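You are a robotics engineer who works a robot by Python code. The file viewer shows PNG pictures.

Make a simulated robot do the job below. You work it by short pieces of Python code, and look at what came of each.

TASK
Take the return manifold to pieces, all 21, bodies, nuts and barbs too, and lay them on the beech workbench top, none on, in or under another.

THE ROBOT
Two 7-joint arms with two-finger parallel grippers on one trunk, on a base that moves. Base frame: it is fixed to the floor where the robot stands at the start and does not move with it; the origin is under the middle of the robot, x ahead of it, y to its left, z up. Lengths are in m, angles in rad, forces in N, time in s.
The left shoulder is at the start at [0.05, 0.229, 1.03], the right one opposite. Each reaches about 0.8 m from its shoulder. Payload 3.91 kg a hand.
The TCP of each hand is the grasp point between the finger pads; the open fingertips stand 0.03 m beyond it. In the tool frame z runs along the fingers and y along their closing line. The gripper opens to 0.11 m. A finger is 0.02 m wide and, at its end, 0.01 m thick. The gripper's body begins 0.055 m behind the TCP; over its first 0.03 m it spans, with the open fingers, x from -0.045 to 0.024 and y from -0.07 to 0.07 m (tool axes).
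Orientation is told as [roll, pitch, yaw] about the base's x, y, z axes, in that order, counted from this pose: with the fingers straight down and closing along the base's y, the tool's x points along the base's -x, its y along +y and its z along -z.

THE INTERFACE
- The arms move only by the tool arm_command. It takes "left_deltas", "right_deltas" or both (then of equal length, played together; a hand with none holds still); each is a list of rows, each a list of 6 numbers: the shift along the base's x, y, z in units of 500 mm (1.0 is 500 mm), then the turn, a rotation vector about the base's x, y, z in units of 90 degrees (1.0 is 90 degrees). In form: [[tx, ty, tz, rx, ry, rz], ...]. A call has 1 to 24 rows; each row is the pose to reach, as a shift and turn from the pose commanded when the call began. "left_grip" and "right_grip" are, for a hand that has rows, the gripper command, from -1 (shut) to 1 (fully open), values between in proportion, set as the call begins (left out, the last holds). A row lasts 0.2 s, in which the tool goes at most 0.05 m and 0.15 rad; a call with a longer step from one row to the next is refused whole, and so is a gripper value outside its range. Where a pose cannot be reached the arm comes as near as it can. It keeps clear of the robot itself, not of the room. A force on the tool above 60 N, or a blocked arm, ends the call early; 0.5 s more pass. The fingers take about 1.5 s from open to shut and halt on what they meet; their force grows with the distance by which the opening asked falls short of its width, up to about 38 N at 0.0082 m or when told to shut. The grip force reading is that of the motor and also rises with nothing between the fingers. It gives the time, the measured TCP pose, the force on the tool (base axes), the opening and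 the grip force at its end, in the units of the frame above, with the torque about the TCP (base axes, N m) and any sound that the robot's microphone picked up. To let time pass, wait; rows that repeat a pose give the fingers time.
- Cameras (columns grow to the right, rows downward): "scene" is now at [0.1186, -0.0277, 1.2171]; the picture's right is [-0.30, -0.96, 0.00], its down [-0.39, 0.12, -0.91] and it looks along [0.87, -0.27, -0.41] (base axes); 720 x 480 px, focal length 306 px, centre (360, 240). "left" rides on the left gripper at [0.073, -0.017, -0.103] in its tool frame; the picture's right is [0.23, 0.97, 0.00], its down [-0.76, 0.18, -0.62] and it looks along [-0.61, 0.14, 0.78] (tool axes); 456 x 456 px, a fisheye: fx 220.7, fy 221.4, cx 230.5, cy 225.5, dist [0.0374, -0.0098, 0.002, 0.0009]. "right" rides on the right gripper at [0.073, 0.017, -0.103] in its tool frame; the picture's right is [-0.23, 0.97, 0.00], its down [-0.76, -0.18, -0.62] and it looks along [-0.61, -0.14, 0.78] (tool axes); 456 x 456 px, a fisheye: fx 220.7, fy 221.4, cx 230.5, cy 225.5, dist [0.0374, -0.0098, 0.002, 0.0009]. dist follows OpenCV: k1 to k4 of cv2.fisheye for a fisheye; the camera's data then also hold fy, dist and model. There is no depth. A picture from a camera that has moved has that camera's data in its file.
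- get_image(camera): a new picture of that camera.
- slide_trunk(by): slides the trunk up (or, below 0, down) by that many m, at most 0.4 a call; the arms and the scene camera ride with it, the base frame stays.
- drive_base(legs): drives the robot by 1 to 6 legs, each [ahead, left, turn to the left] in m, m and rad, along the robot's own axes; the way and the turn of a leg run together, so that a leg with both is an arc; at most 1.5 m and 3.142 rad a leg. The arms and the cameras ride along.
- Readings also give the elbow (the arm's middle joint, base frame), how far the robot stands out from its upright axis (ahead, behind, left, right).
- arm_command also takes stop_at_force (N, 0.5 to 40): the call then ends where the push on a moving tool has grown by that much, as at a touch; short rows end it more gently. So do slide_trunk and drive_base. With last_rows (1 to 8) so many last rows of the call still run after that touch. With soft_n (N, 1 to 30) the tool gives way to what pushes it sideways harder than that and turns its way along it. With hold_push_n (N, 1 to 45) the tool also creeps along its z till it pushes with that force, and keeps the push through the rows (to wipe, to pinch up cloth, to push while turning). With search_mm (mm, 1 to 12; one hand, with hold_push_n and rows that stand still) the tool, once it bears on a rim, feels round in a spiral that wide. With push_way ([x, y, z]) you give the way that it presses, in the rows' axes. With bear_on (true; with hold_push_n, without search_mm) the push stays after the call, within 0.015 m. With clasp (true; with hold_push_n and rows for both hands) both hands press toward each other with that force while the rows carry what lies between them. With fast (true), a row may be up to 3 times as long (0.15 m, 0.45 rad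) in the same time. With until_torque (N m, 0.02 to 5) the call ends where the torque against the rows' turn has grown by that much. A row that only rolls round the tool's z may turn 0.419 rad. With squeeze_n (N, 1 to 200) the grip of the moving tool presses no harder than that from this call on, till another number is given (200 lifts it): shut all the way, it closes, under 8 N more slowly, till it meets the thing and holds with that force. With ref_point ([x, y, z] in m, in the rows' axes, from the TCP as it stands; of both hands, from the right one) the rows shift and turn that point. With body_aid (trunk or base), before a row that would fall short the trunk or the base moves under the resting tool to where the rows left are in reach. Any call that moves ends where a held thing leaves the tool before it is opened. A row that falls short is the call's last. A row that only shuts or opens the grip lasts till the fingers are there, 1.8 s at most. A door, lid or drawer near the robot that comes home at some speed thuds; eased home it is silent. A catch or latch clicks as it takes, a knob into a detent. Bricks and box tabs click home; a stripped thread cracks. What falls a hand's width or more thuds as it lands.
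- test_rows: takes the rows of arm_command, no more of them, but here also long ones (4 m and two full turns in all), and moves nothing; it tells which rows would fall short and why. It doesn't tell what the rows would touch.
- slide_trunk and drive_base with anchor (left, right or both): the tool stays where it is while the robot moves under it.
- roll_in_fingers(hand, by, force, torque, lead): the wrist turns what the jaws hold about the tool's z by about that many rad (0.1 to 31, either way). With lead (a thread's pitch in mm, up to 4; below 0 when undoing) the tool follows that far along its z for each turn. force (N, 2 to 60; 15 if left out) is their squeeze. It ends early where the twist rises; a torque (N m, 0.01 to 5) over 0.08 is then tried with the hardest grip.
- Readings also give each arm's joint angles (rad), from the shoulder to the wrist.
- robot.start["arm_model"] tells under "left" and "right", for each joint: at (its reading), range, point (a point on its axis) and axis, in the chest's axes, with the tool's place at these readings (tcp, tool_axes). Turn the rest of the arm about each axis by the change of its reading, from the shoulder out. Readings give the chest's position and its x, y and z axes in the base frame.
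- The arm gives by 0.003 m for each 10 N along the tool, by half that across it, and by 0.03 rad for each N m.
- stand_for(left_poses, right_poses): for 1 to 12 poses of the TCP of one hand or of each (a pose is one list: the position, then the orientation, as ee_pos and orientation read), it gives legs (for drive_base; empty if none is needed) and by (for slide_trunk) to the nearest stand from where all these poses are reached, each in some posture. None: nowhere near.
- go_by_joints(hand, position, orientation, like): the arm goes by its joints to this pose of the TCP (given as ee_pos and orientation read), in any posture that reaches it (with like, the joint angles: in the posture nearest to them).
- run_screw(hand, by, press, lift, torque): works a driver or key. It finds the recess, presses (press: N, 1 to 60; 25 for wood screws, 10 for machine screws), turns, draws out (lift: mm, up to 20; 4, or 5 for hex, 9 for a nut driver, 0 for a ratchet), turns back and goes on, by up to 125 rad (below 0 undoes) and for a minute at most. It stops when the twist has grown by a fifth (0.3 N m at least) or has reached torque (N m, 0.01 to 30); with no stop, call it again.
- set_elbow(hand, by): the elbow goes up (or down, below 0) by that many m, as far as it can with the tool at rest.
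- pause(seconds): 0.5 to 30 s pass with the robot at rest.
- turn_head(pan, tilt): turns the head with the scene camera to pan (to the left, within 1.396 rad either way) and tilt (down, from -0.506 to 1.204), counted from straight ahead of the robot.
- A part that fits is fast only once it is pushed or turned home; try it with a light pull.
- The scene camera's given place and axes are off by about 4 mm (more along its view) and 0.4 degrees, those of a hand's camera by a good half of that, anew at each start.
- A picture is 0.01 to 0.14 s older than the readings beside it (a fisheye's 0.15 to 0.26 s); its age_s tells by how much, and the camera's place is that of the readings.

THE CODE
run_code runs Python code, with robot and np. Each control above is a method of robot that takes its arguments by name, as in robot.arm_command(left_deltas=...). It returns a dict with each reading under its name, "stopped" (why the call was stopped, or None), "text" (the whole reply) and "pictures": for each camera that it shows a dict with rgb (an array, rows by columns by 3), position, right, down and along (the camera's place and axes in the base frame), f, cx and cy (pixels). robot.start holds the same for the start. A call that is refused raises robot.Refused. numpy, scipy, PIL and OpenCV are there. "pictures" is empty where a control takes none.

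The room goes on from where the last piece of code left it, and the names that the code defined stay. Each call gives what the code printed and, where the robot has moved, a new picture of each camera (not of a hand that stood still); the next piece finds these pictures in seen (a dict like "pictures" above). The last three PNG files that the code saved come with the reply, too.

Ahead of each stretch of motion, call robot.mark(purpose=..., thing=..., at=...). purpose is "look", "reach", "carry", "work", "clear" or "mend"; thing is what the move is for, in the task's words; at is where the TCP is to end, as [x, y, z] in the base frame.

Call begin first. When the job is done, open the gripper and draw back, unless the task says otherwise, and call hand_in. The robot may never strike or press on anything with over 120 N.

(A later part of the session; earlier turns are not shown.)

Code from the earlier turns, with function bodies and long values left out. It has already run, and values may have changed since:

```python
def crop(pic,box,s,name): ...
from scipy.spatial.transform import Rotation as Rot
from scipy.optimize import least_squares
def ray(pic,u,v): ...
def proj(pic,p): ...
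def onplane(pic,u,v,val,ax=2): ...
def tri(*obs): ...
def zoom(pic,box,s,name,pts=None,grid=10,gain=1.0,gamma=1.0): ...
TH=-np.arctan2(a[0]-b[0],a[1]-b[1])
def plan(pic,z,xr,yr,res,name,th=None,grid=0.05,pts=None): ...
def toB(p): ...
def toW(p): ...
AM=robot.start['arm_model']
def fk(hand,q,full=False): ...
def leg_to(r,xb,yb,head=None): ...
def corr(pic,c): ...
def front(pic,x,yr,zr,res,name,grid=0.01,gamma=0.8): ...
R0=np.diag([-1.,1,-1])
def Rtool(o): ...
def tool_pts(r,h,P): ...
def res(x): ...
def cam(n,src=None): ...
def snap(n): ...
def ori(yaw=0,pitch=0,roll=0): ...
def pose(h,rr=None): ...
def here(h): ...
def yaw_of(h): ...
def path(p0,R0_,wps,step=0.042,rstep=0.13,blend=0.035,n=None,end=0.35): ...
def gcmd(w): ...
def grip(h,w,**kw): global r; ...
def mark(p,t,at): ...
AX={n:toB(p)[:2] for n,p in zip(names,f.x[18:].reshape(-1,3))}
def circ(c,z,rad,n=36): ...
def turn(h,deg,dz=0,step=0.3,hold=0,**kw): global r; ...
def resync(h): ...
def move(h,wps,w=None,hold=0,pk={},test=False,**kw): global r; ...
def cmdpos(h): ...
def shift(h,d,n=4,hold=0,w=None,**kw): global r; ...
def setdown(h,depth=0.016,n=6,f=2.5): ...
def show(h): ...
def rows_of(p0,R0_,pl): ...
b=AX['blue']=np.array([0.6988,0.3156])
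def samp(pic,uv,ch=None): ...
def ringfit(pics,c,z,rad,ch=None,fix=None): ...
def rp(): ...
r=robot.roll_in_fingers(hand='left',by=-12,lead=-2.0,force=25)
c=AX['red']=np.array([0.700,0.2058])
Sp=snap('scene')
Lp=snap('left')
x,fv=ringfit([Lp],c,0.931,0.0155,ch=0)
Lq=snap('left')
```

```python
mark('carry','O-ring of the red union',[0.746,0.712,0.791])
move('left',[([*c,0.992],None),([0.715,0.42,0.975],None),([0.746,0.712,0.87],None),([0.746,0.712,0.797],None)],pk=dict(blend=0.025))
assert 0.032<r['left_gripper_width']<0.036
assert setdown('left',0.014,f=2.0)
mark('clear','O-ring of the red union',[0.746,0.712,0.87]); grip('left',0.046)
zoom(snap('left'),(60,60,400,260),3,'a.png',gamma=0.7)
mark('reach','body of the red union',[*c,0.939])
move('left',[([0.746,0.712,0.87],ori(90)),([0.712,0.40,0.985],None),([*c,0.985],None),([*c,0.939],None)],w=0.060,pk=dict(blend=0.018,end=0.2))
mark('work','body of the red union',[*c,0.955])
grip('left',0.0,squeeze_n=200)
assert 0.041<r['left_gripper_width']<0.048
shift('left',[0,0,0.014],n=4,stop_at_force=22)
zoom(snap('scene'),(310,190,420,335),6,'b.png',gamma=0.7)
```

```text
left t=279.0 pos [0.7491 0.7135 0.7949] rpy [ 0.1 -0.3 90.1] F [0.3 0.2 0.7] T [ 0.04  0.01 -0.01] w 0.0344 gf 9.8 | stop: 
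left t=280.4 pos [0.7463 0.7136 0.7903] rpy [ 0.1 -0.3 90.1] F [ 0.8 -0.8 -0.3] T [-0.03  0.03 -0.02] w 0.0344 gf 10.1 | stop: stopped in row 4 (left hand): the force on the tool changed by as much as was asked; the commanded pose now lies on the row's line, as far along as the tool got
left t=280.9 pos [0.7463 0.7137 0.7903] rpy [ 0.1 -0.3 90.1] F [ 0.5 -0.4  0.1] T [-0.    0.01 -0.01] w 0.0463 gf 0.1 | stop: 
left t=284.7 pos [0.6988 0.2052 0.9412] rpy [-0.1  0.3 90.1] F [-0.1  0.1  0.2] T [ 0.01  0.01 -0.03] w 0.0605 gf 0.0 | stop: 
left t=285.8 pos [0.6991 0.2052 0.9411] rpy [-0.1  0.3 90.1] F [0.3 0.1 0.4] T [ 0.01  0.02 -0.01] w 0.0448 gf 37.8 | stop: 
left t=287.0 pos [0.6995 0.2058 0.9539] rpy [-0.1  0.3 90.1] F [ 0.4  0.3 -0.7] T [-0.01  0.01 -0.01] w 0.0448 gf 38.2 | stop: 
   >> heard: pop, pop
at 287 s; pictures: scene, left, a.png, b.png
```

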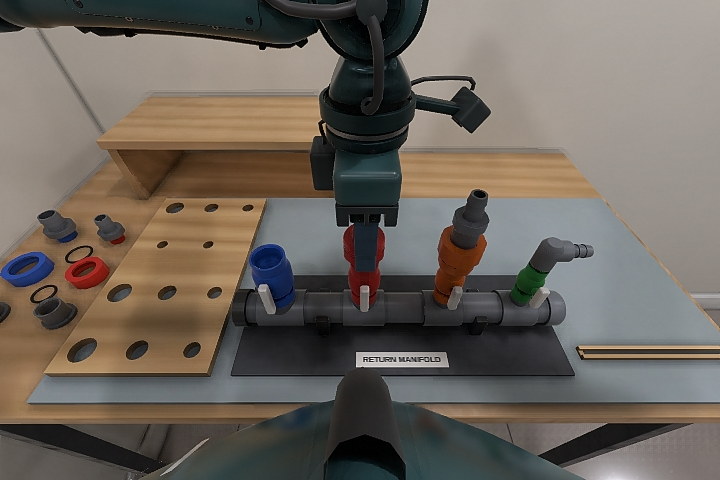

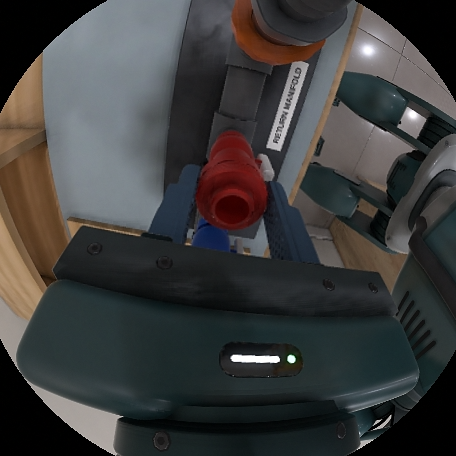

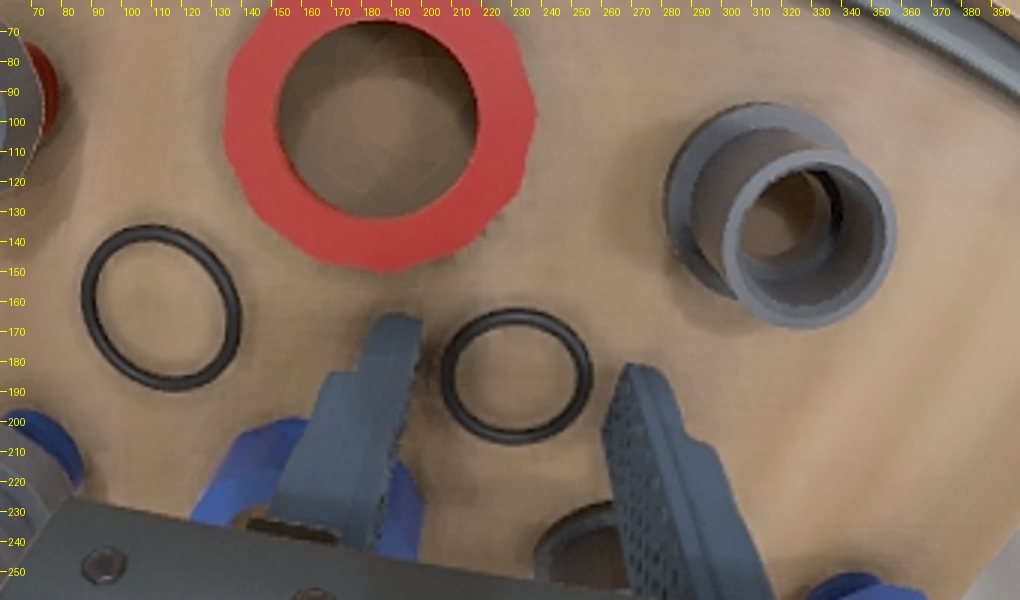

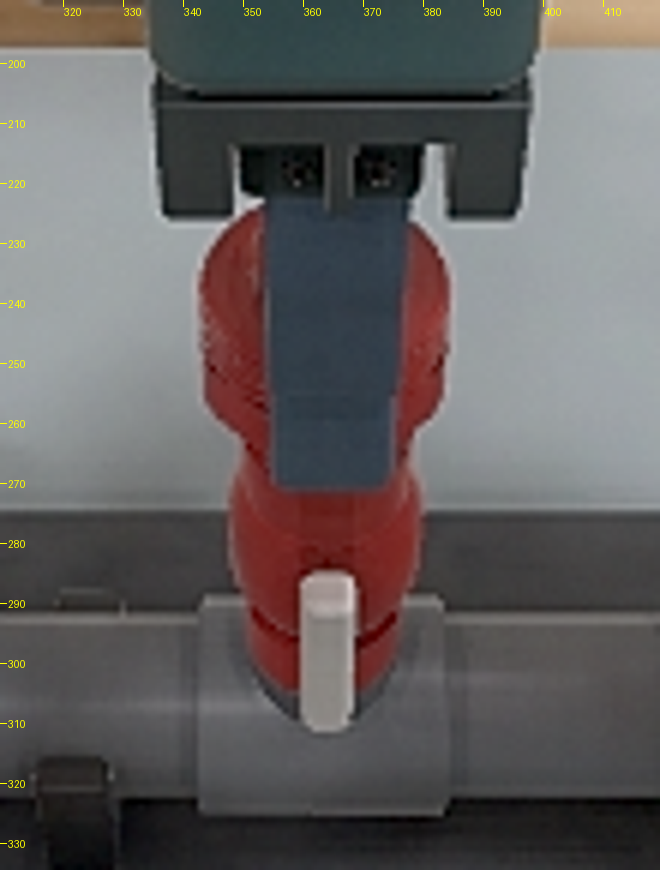

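```python
mark('carry','body of the red union',[0.664,0.712,0.81])
shift('left',[0,0,0.022],n=3)
zoom(snap('scene'),(310,190,420,335),6,'b.png',gamma=0.7)
zoom(snap('left'),(165,110,300,250),6,'a.png',gamma=0.7)
```

```text
left t=288.0 pos [0.6998 0.2059 0.9754] rpy [-0.1  0.3 90.1] F [-0.3  0.5 -1.3] T [ 0.01  0.02 -0.04] w 0.0448 gf 38.2 | stop:
at 288 s; pictures: scene, left, b.png, a.png
```

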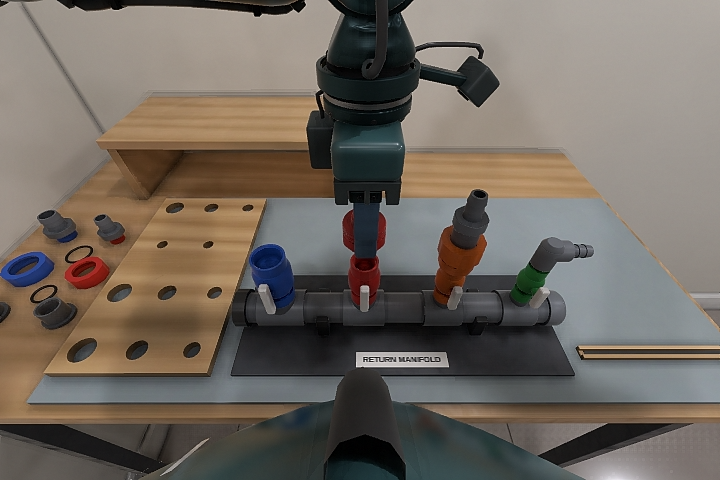

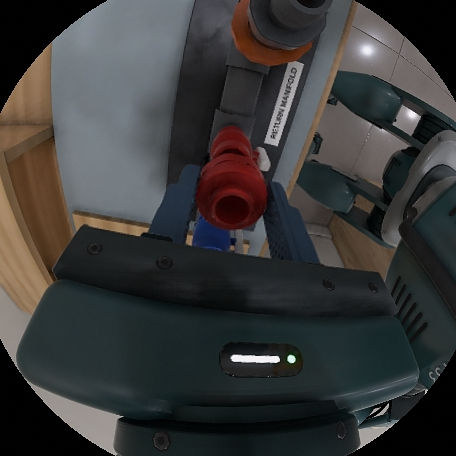

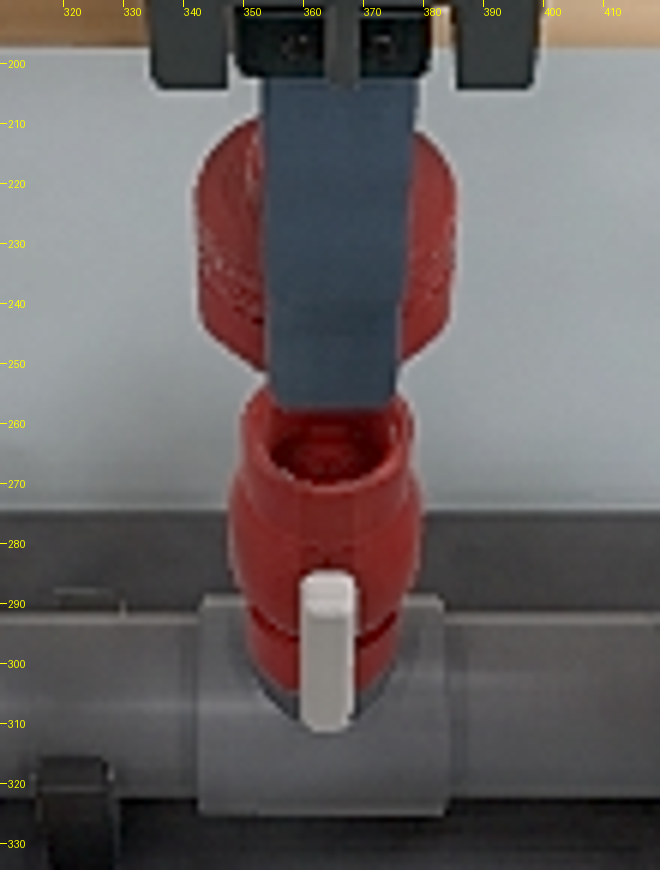

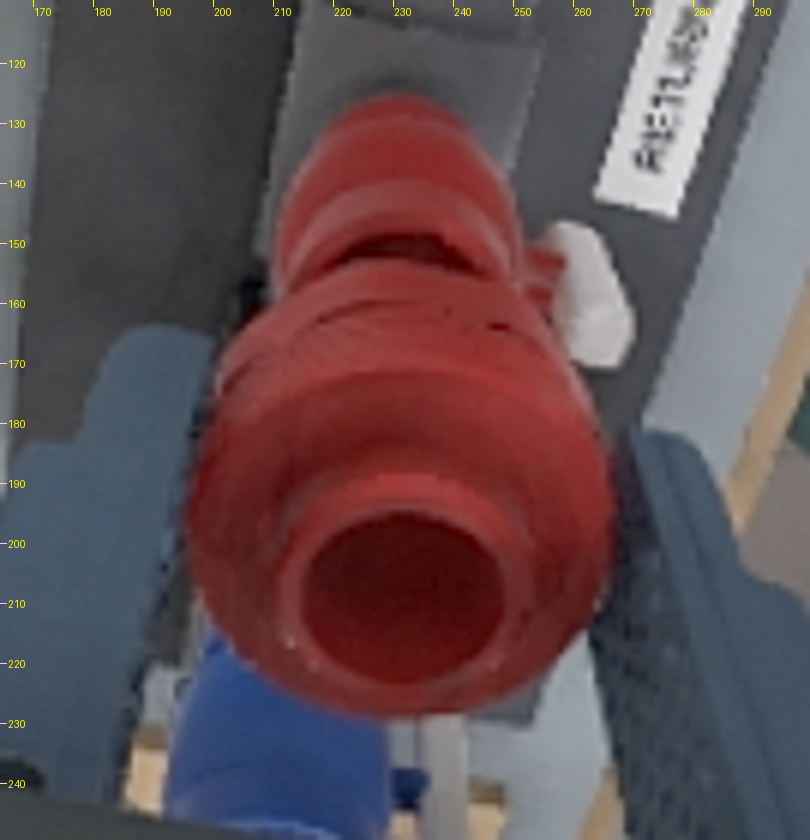

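```python
move('left',[([0.697,0.25,0.988],None),([0.68,0.45,0.975],None),([0.664,0.712,0.895],None),([0.664,0.712,0.818],None)],pk=dict(blend=0.025,end=0.25))
assert setdown('left',0.018)
mark('clear','body of the red union',[0.664,0.712,0.89]); grip('left',0.058)
zoom(snap('left'),(60,60,400,260),3,'a.png',gamma=0.7)
Sp=snap('scene')
zoom(Sp,(235,230,400,335),8,'b.png',gamma=0.7,pts=[circ(b,0.910,0.020),circ(b,0.875,0.0235),circ(b,0.847,0.020),circ(b,0.830,0.020),circ(c,0.905,0.0165),circ(c,0.830,0.0165)])
```

```text
left t=291.6 pos [0.6631 0.7141 0.8198] rpy [-0.1  0.2 90. ] F [-0.4  0.4  0.2] T [-0.01  0.01  0.02] w 0.0448 gf 37.9 | stop: 
left t=293.0 pos [0.6645 0.7118 0.8115] rpy [-0.1  0.2 90. ] F [ 0.6 -0.2  0.6] T [-0.03 -0.03  0.01] w 0.0448 gf 38.0 | stop: stopped in row 4 (left hand): the force on the tool changed by as much as was asked; the commanded pose now lies on the row's line, as far along as the tool got
left t=293.6 pos [0.6644 0.7119 0.8114] rpy [-0.1  0.2 90.1] F [ 0.6 -0.3  0.8] T [-0.01  0.01  0.02] w 0.0579 gf 0.0 | stop:
at 294 s; pictures: scene, left, a.png, b.png
```

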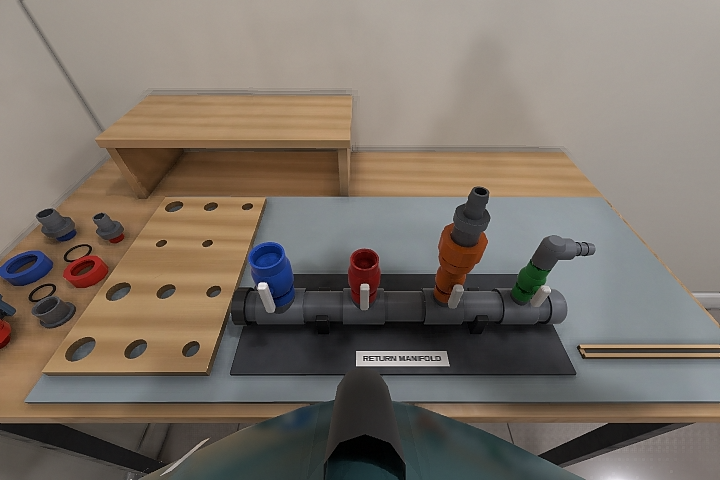

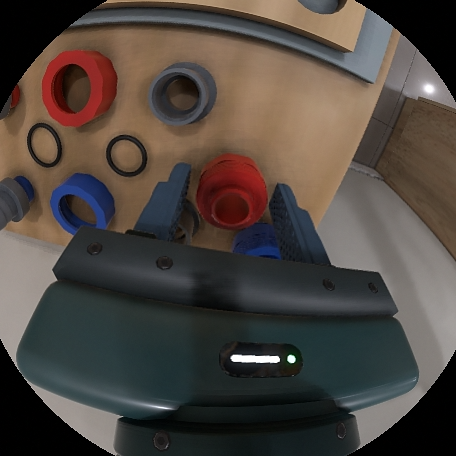

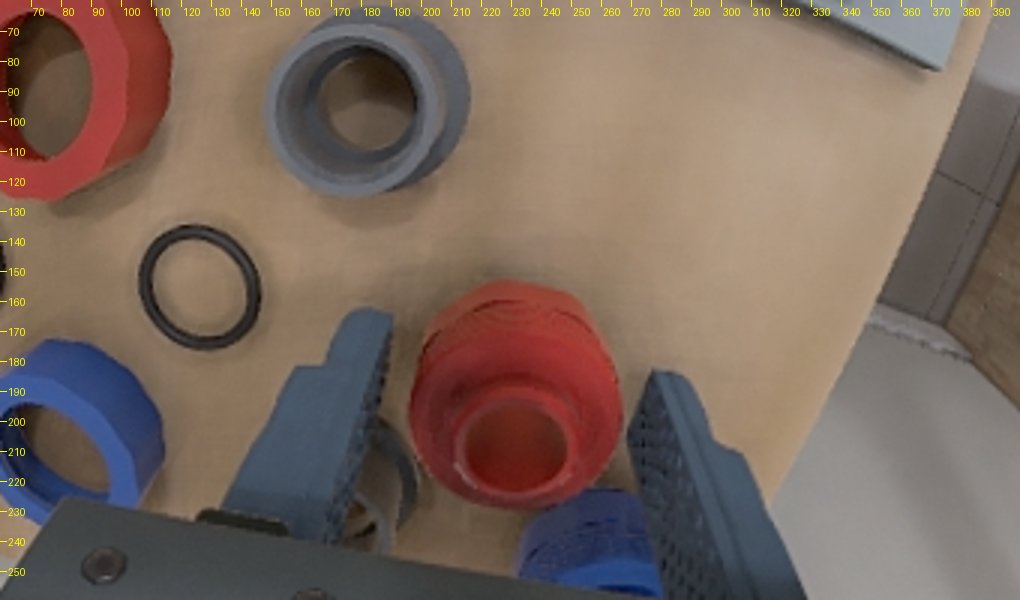

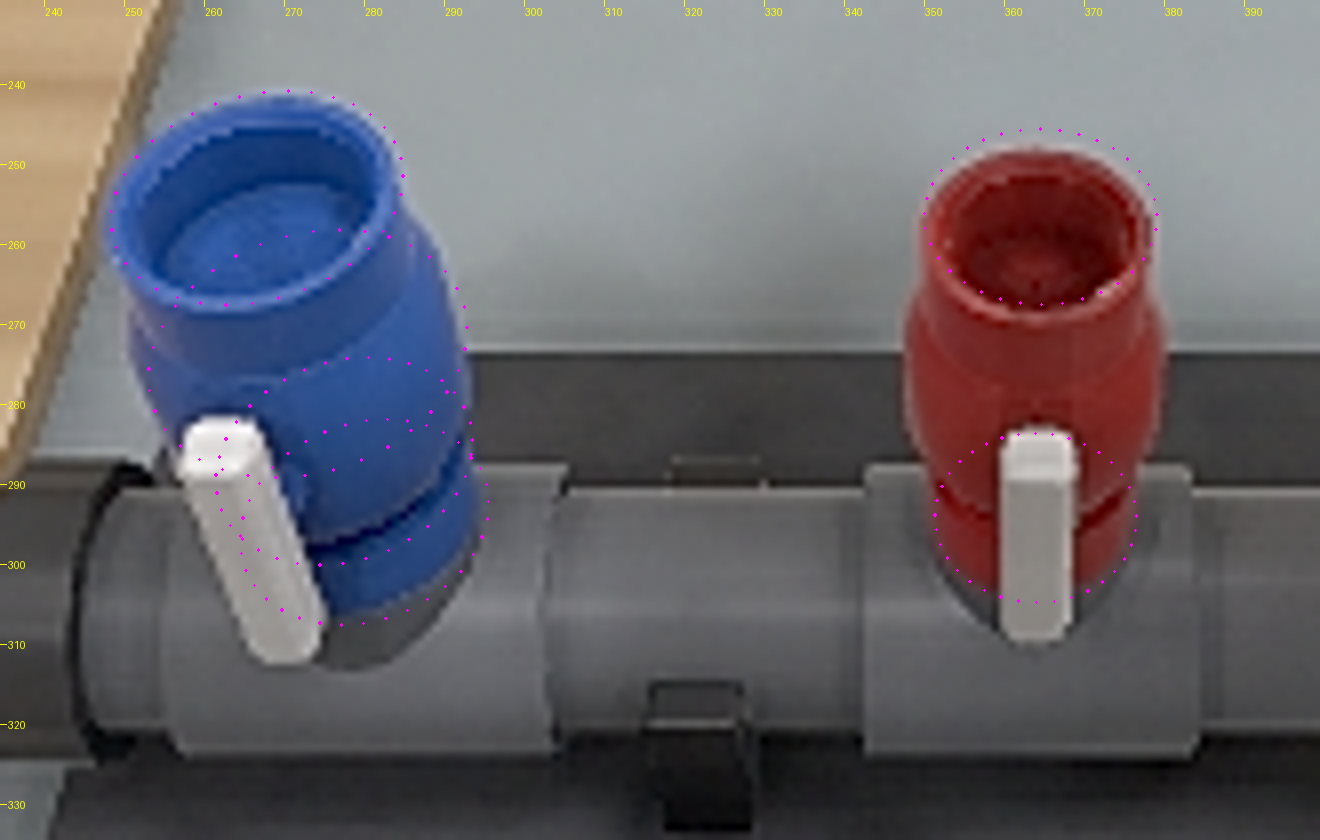

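```python
wp=[([0.664,0.712,0.895],ori(90)),([0.69,0.42,0.965],ori(10)),([*b,0.965],ori(0)),([*b,0.895],None)]
t=move('left',wp,test=True); print(t)
assert 'every row' in t[1]
mark('reach','valve of the blue branch',[*b,0.895])
move('left',wp,w=0.066,pk=dict(blend=0.018,end=0.2))
mark('work','valve of the blue branch',[*b,0.91])
grip('left',0.0)
assert 0.041<r['left_gripper_width']<0.051
shift('left',[0,0,0.014],n=4,stop_at_force=22)
zoom(snap('scene'),(205,200,330,335),7,'b.png',gamma=0.7)
```

```text
(18, 'every row is in reach')
left t=297.6 pos [0.6964 0.3163 0.8939] rpy [-0.1 -0.1  0.1] F [ 0.2 -1.  -0.1] T [0.   0.   0.01] w 0.066 gf 0.1 | stop: 
left t=299.0 pos [0.6965 0.3168 0.8938] rpy [-0.  -0.1 -0. ] F [-0.1  0.8  0.2] T [-0.03 -0.04  0.02] w 0.0452 gf 37.8 | stop: 
left t=300.1 pos [0.6983 0.3158 0.9089] rpy [-0.  -0.1 -0. ] F [ 0.3 -0.1 -1.8] T [ 0.01  0.02 -0.03] w 0.0452 gf 37.9 | stop: 
   >> heard: pop
at 300 s; pictures: scene, left, b.png
```

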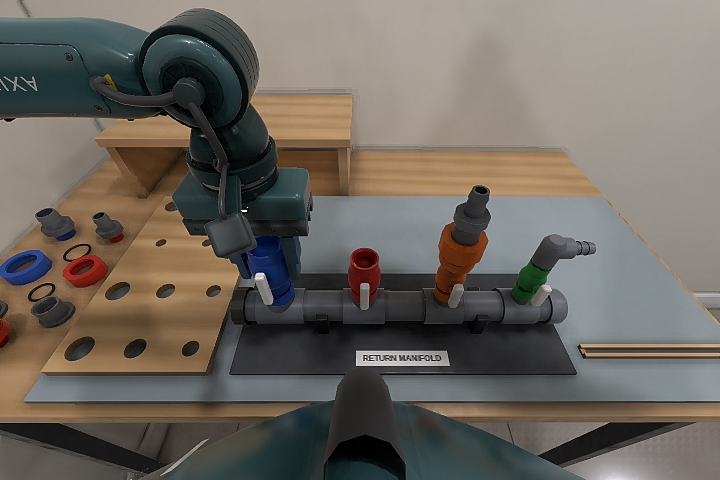

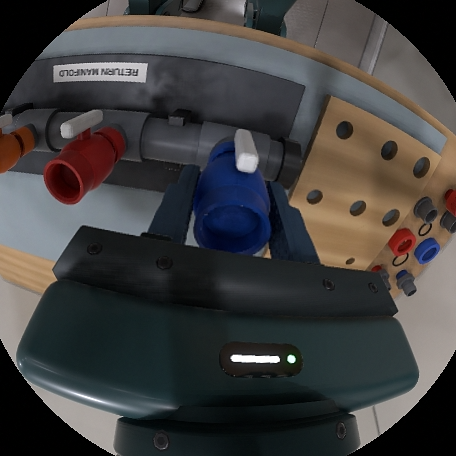

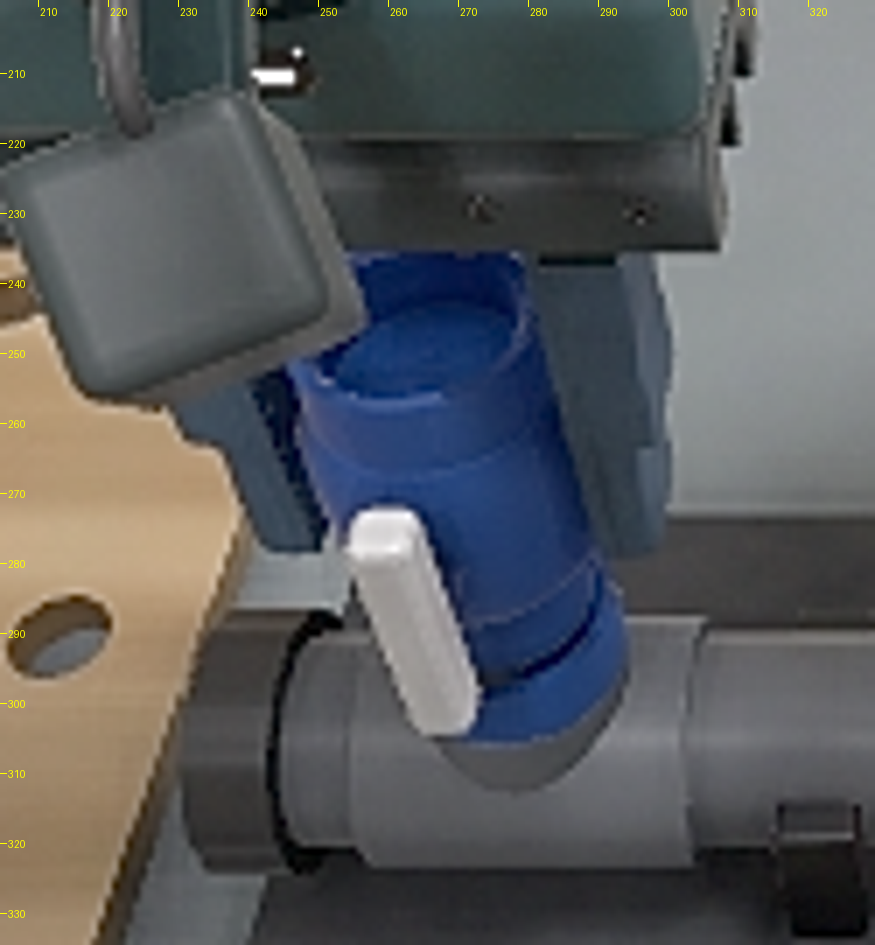

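```python
mark('carry','valve of the blue branch',[0.626,0.657,0.823])
wp=[([*b,0.942],None),([0.655,0.50,0.935],ori(25)),([0.626,0.657,0.89],ori(50)),([0.626,0.657,0.834],None)]
t=move('left',wp,test=True); print(t)
assert 'every row' in t[1]
move('left',wp,pk=dict(blend=0.018,end=0.25))
print('elbow',toB(r['left_elbow']))
ok=setdown('left',0.022,n=8)
Sp=snap('scene')
zoom(Sp,(225,255,345,335),10,'b.png',gamma=0.7)
zoom(snap('left'),(60,60,400,260),3,'a.png',gamma=0.7)
```

```text
(12, 'every row is in reach')
left t=303.0 pos [0.6238 0.6577 0.833 ] rpy [-0.2 -0.1 49.7] F [-0.1 -0.1 -1.6] T [-0.01 -0.01  0.02] w 0.0452 gf 37.7 | stop: 
elbow [0.3372 0.741  0.9935]
left t=305.0 pos [0.6253 0.6579 0.8181] rpy [-0.1 -0.  49.7] F [-0.4 -0.9  0.8] T [-0.04 -0.02  0.02] w 0.0452 gf 37.7 | stop: stopped in row 8 (left hand): the force on the tool changed by as much as was asked; the commanded pose now lies on the row's line, as far along as the tool got
at 305 s; pictures: scene, left, b.png, a.png
```

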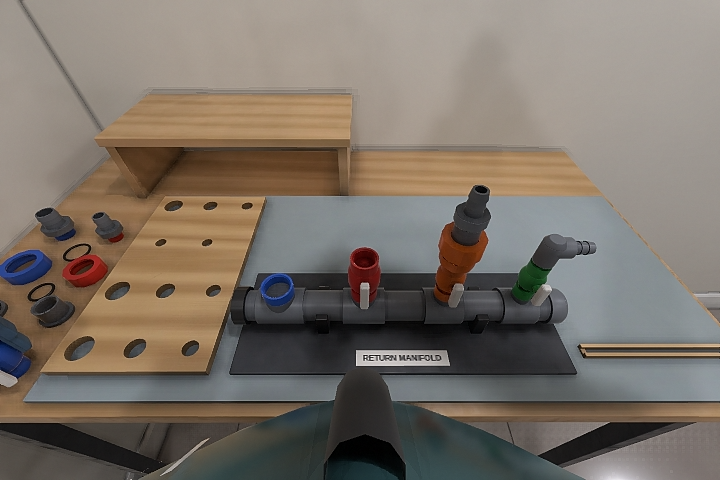

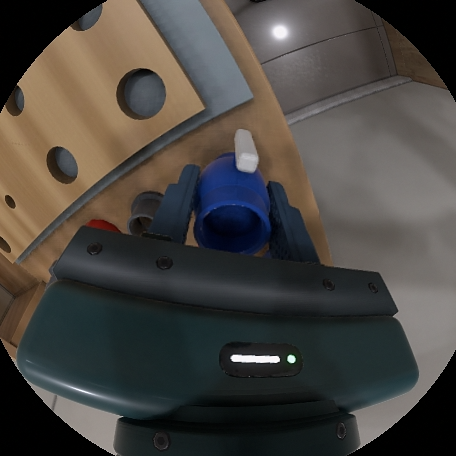

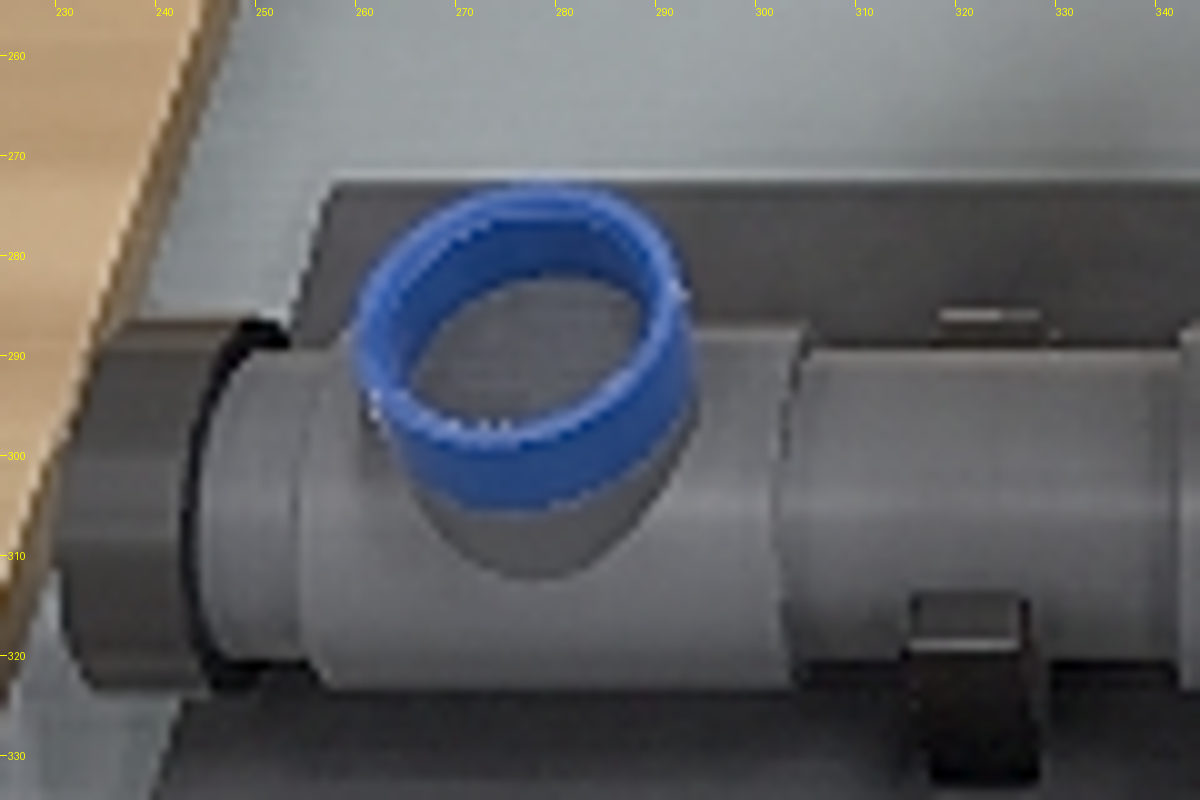

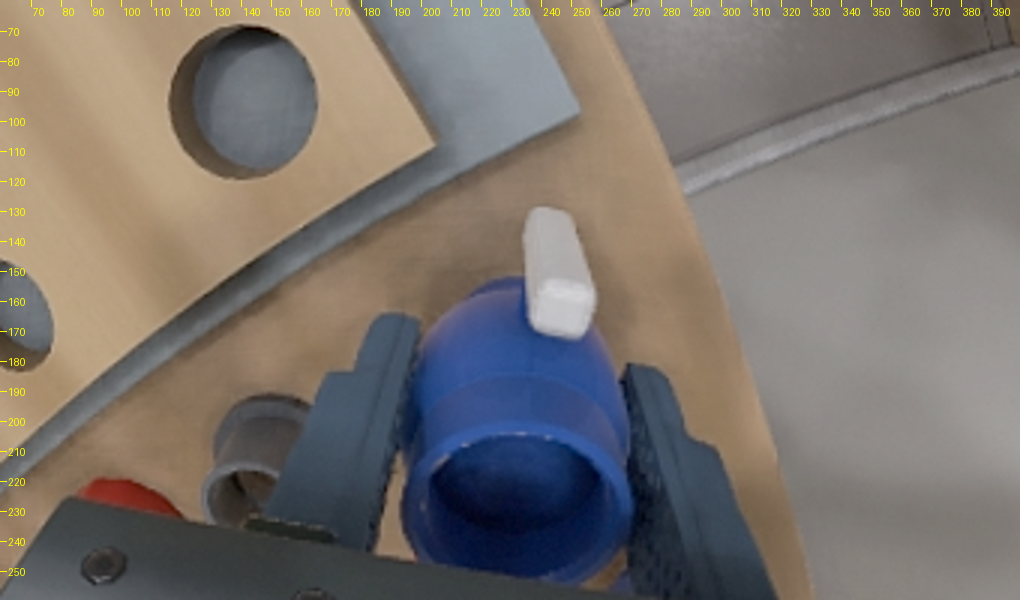

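```python
mark('clear','valve of the blue branch',[0.626,0.657,0.96])
grip('left',0.062)
move('left',[([0.6255,0.6575,0.96],None)])
zoom(snap('left'),(60,60,400,260),3,'a.png',gamma=0.7)
def ik(hand,p,Rt,q0,iters=200):
    lo=np.array(AM[hand]['range'])[:,0]+0.02; hi=np.array(AM[hand]['range'])[:,1]-0.02
    def e(q):
        t,R=fk(hand,q); return np.r_[(t-p)*10,Rot.from_matrix(R@Rt.T).as_rotvec(),0.003*(q-q0)]
    o=least_squares(e,np.clip(q0,lo+1e-3,hi-1e-3),bounds=(lo,hi)); return o.x,np.linalg.norm(o.fun[:6])
def chk(stand,pb,yaw,q0,pitch=0,hand='right',zc=1.025):
    x,y,hd=stand; Rz=Rot.from_euler('z',-hd).as_matrix()
    p=Rz@(np.array(pb)-[x,y,zc]); Rt=Rz@(Rot.from_euler('z',np.radians(yaw))*Rot.from_euler('y',-np.radians(pitch))).as_matrix()@R0
    q,err=ik(hand,p,Rt,np.array(q0)); el=fk(hand,q,True)[2][3]
    return np.round(q,2),round(err,3),np.round(Rz.T@el+[x,y,zc],3),np.round(p,3)
q0=r['right_joint angles']
for st in [(0.358,0.08,0.45),(0.358,0.06,0.55)]:
    print(st)
    for pb,yaw in [((0.701,0.101,0.985),0),((0.701,0.101,1.04),0),((0.702,0.001,0.93),0),((0.702,0.001,0.885),0),((0.70,0.206,0.89),0),((1.035,0.13,0.80),0),((1.035,-0.25,0.80),0),((1.09,-0.1,0.80),0)]:
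        print(pb,chk(st,pb,yaw,q0))
```

```text
left t=305.5 pos [0.6254 0.6562 0.8187] rpy [-0.1 -0.1 49.7] F [-0.3  0.1  0. ] T [-0.03  0.03  0.  ] w 0.0621 gf 0.1 | stop: 
left t=307.0 pos [0.6255 0.658  0.9607] rpy [-0.2  0.  49.7] F [ 0.5  1.  -0.4] T [0.01 0.   0.03] w 0.0621 gf 0.0 | stop: 
(0.358, 0.08, 0.45)
(0.701, 0.101, 0.985) (array([ 2.4 ,  0.7 , -1.92,  2.16, -0.94,  1.43, -1.39]), np.float64(0.0), array([ 0.739, -0.196,  1.204]), array([ 0.318, -0.13 , -0.04 ]))
(0.701, 0.101, 1.04) (array([ 2.5 ,  0.68, -1.88,  2.05, -0.81,  1.55, -1.45]), np.float64(0.0), array([ 0.723, -0.199,  1.223]), array([ 0.318, -0.13 ,  0.015]))
(0.702, 0.001, 0.93) (array([ 2.33,  1.12, -1.96,  2.45, -1.14,  1.53, -1.44]), np.float64(0.0), array([ 0.724, -0.299,  1.124]), array([ 0.275, -0.221, -0.095]))
(0.702, 0.001, 0.885) (array([ 2.22,  1.13, -2.03,  2.49, -1.3 ,  1.45, -1.41]), np.float64(0.007), array([ 0.733, -0.296,  1.108]), array([ 0.275, -0.221, -0.14 ]))
(0.7, 0.206, 0.89) (array([ 2.13,  0.34, -1.97,  1.96, -1.14,  1.22, -1.25]), np.float64(0.0), array([ 0.772, -0.07 ,  1.176]), array([ 0.363, -0.035, -0.135]))
(1.035, 0.13, 0.8) (array([ 1.68,  0.36, -2.05,  0.75, -1.17,  1.35, -2.38]), np.float64(0.0), array([ 0.809, -0.06 ,  1.047]), array([ 0.631, -0.249, -0.225]))
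(1.035, -0.25, 0.8) (array([ 1.86,  1.17, -2.18,  1.01, -1.29,  1.34, -2.92]), np.float64(0.0), array([ 0.745, -0.297,  1.053]), array([ 0.466, -0.592, -0.225]))
(1.09, -0.1, 0.8) (array([ 1.68,  0.74, -2.08,  0.68, -1.18,  1.37, -2.81]), np.float64(0.0), array([ 0.804, -0.177,  1.042]), array([ 0.581, -0.48 , -0.225]))
(0.358, 0.06, 0.55)
(0.701, 0.101, 0.985) (array([ 2.43,  0.75, -1.95,  2.19, -0.93,  1.44, -1.31]), np.float64(0.0), array([ 0.762, -0.192,  1.201]), array([ 0.314, -0.144, -0.04 ]))
(0.701, 0.101, 1.04) (array([ 2.52,  0.73, -1.91,  2.08, -0.81,  1.56, -1.37]), np.float64(0.0), array([ 0.746, -0.196,  1.22 ]), array([ 0.314, -0.144,  0.015]))
(0.702, 0.001, 0.93) (array([ 2.35,  1.18, -1.96,  2.49, -1.13,  1.56, -1.34]), np.float64(0.0), array([ 0.752, -0.295,  1.114]), array([ 0.262, -0.23 , -0.095]))
(0.702, 0.001, 0.885) (array([ 2.29,  1.16, -2.11,  2.49, -1.24,  1.46, -1.36]), np.float64(0.068), array([ 0.761, -0.287,  1.109]), array([ 0.262, -0.23 , -0.14 ]))
(0.7, 0.206, 0.89) (array([ 2.14,  0.4 , -1.99,  1.99, -1.14,  1.22, -1.19]), np.float64(0.0), array([ 0.788, -0.065,  1.176]), array([ 0.368, -0.054, -0.135]))
(1.035, 0.13, 0.8) (array([ 1.71,  0.5 , -2.08,  0.88, -1.19,  1.33, -2.29]), np.float64(0.0), array([ 0.828, -0.078,  1.056]), array([ 0.614, -0.294, -0.225]))
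(1.035, -0.25, 0.8) (array([ 1.96,  1.34, -2.22,  1.14, -1.38,  1.37, -2.84]), np.float64(0.0), array([ 0.748, -0.319,  1.047]), array([ 0.415, -0.618, -0.225]))
(1.09, -0.1, 0.8) (array([ 1.75,  0.91, -2.12,  0.86, -1.21,  1.34, -2.72]), np.float64(0.0), array([ 0.815, -0.204,  1.051]), array([ 0.54 , -0.519, -0.225]))
at 307 s; pictures: scene, left, a.png
```

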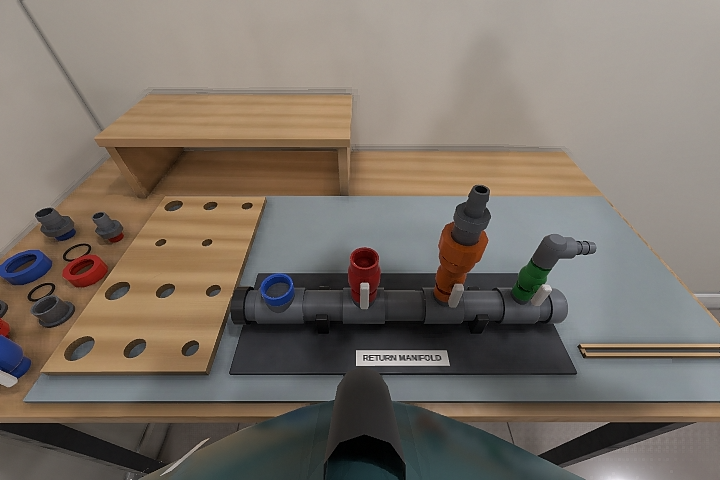

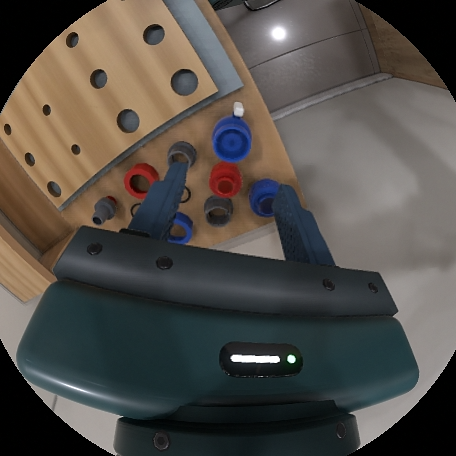

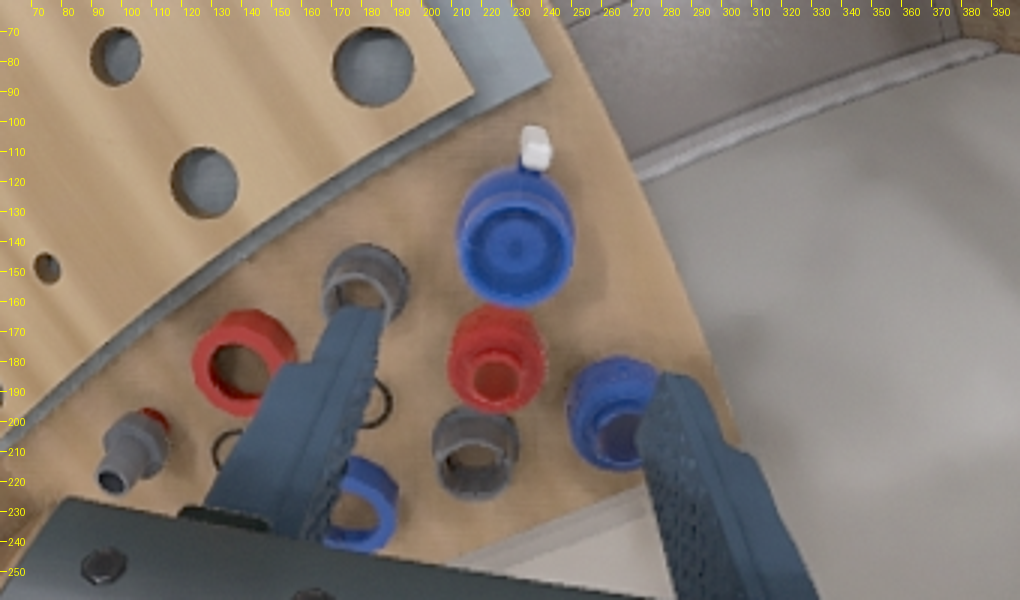

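```python
print(robot.stand_for(right_poses=[list(toW([1.075,-0.14,0.80]))+[0,0,TH-0.6]])['text'])
mark('reach','barb of the orange branch',[0.772,0.096,1.2])
r=robot.drive_base(legs=[leg_to(r,0.356,0.05,TH+0.42)]); show('right'); show('left')
print(rp(),r['robot x, y, heading'][2]-TH)
r=robot.turn_head(pan=-0.55,tilt=0.75)
resync('left'); resync('right')
```

```text
legs: [[0.0, -0.225, 0.0], [0.0, 0.0, 1.047]]
by: 0.0
right t=309.1 pos [0.7706 0.1006 1.2017] rpy [ 0.1  0.1 24.2] F [-0.1  0.7 -0.2] T [ 0.    0.04 -0.03] w 0.1102 gf 0.1 | stop: 
left t=309.1 pos [0.4185 0.572  0.9608] rpy [-0.1 -0.  73.8] F [ 0.6  0.4 -0.6] T [ 0.01 -0.02  0.  ] w 0.0621 gf 0.0 | stop: 
[0.3565 0.0519 0.    ] 0.43227406291940595
at 310 s; pictures: scene, right, left
```

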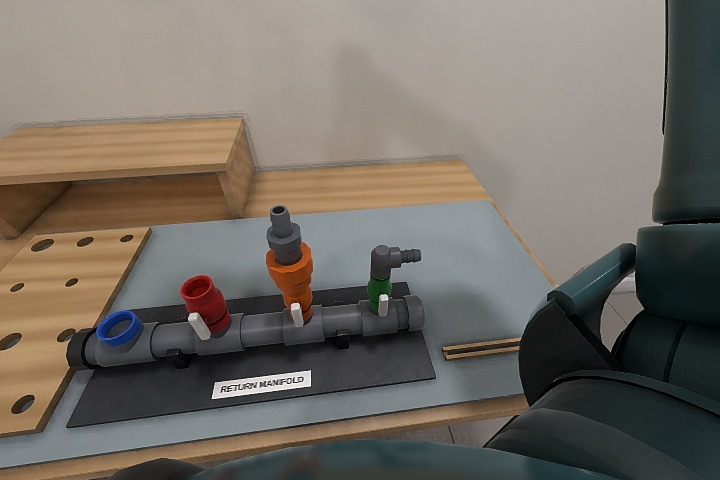

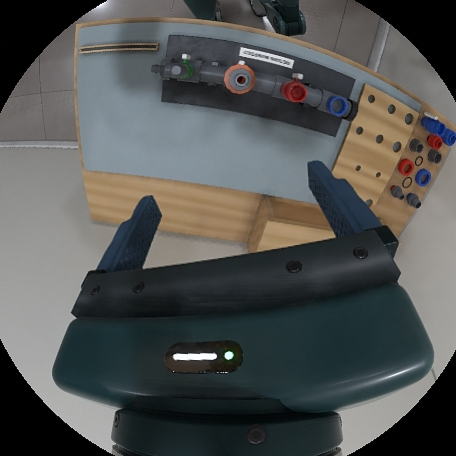

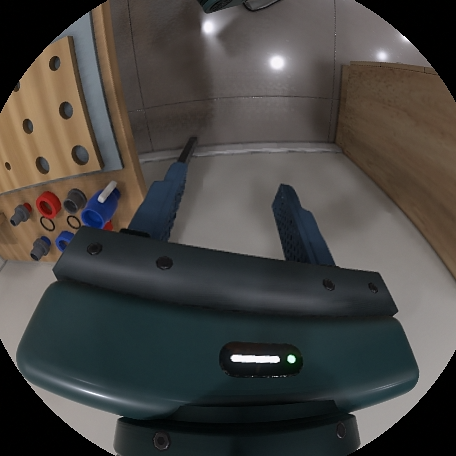

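```python
S4,R4=cam('scene'),cam('right'); o=AX['orange']; g=AX['green']
plan(R4,0.762,(0.55,1.25),(-0.4,0.9),0.001,'a.png')
zoom(S4,(250,190,440,350),7,'b.png',gamma=0.75,pts=[circ(o,0.9967,0.0075),circ(o,0.969,0.0155),circ(o,0.940,0.0225),circ(o,0.916,0.0225),circ(g,0.932,0.008),circ(g,0.897,0.0115)])
zoom(R4,(140,40,320,120),7.5,'c.png',gamma=0.75,pts=[circ(o,0.9967,0.0075),circ(o,0.940,0.0225),circ(g,0.932,0.008),circ(c,0.903,0.0165)])
```

```text
at 310 s; pictures: a.png, b.png, c.png
```

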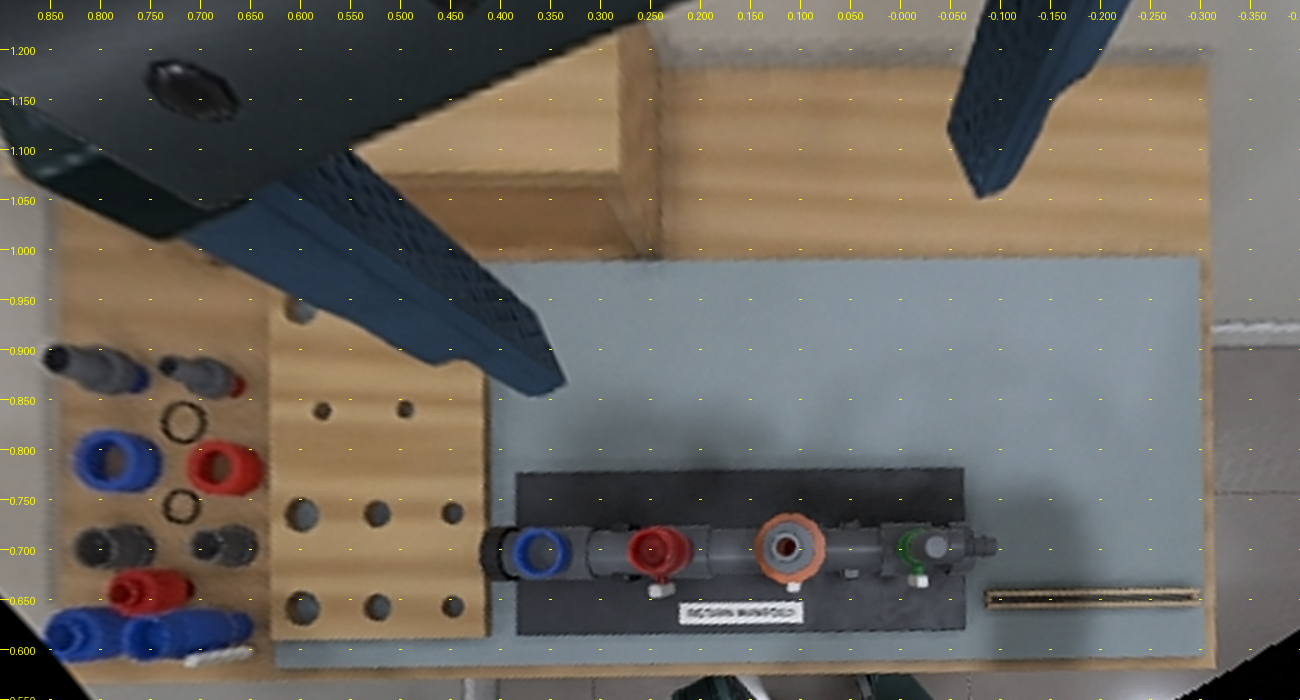

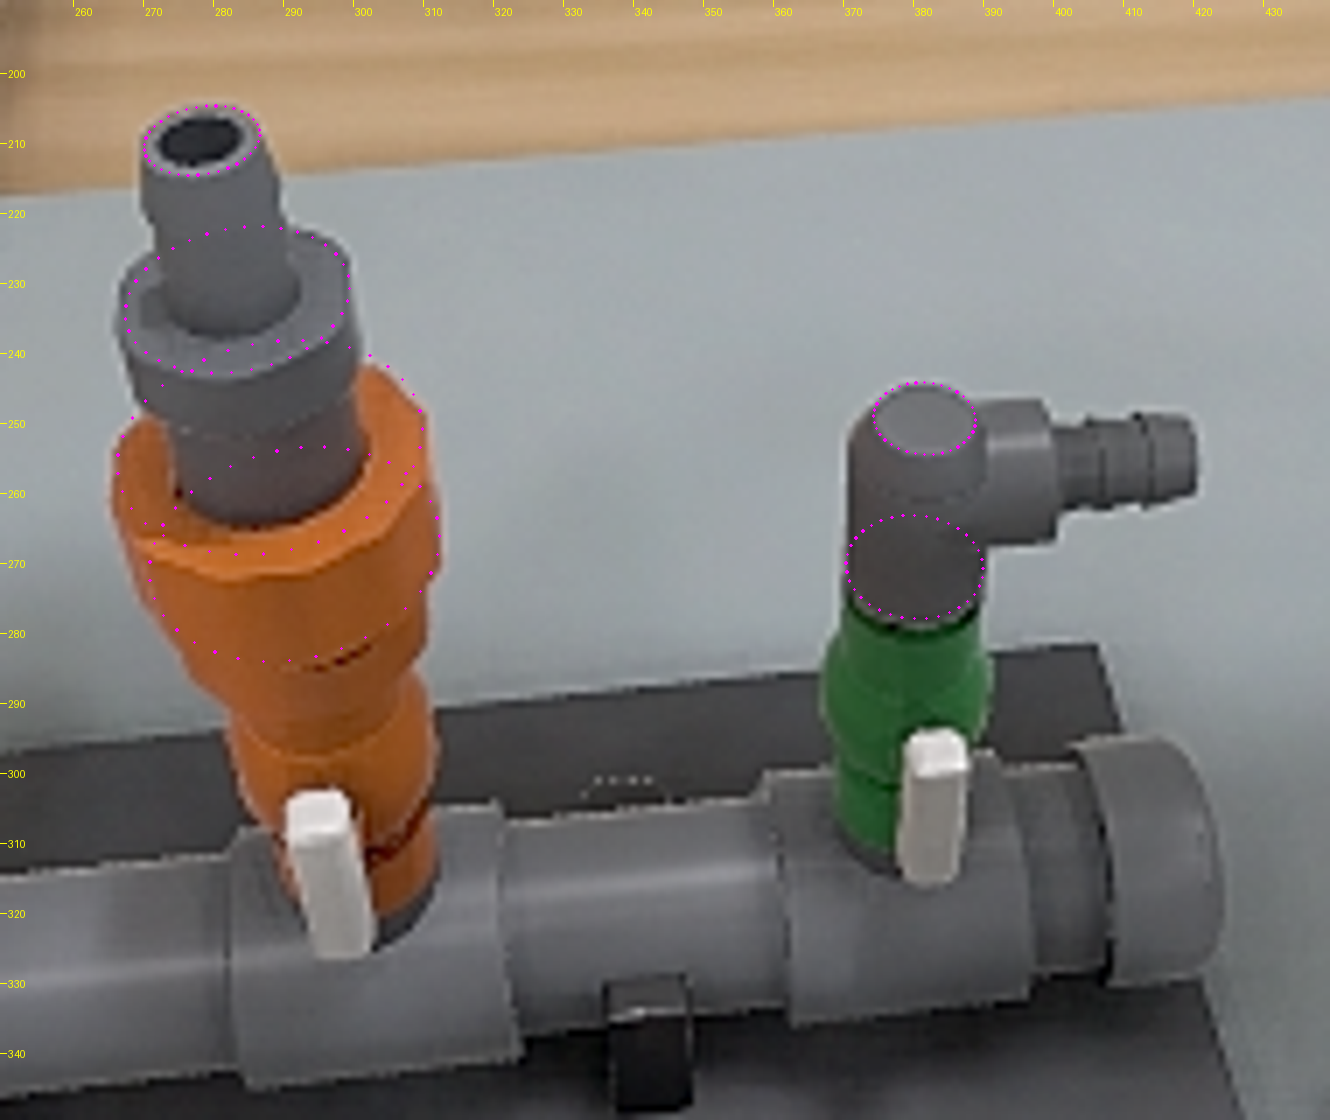

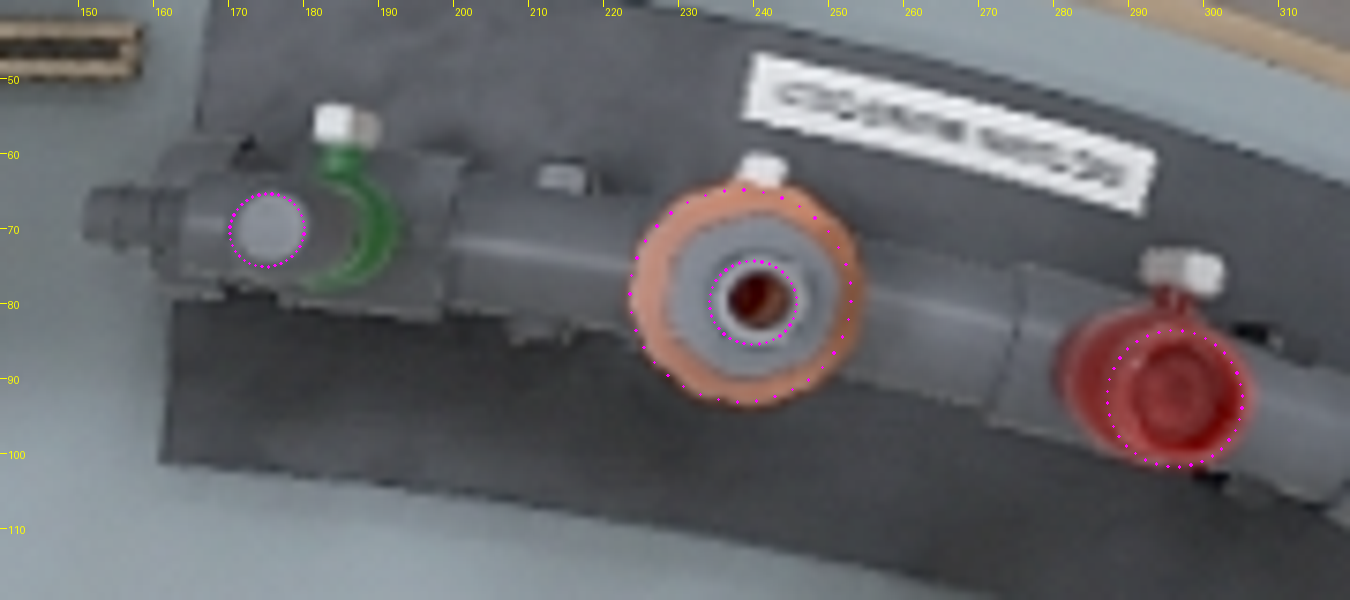

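```python
o=AX['orange']=np.array([0.7012,0.1013])
wp=[([*o,1.05],ori(0)),([*o,0.981],None)]
print(move('right',wp+[([*o,1.03],None),([0.90,-0.10,0.97],ori(-10)),([1.072,-0.21,0.88],ori(-20)),([1.072,-0.21,0.795],None)],test=True))
mark('reach','barb of the orange branch',[*o,0.981])
move('right',wp,w=0.052,hold=1,pk=dict(end=0.2))
Rp=snap('right')
zoom(Rp,(160,140,300,270),7,'a.png',pts=[circ(o,0.9967,0.0075),circ(o,0.969,0.0155),circ(o,0.939,0.023)],gamma=0.7)
```

```text
(22, 'every row is in reach')
right t=312.4 pos [0.7014 0.1036 0.9798] rpy [-0.3 -0.1  0.1] F [ 0.1  0.7 -0.3] T [ 0.03 -0.03  0.02] w 0.0527 gf 0.0 | stop:
at 312 s; pictures: scene, right, a.png
```

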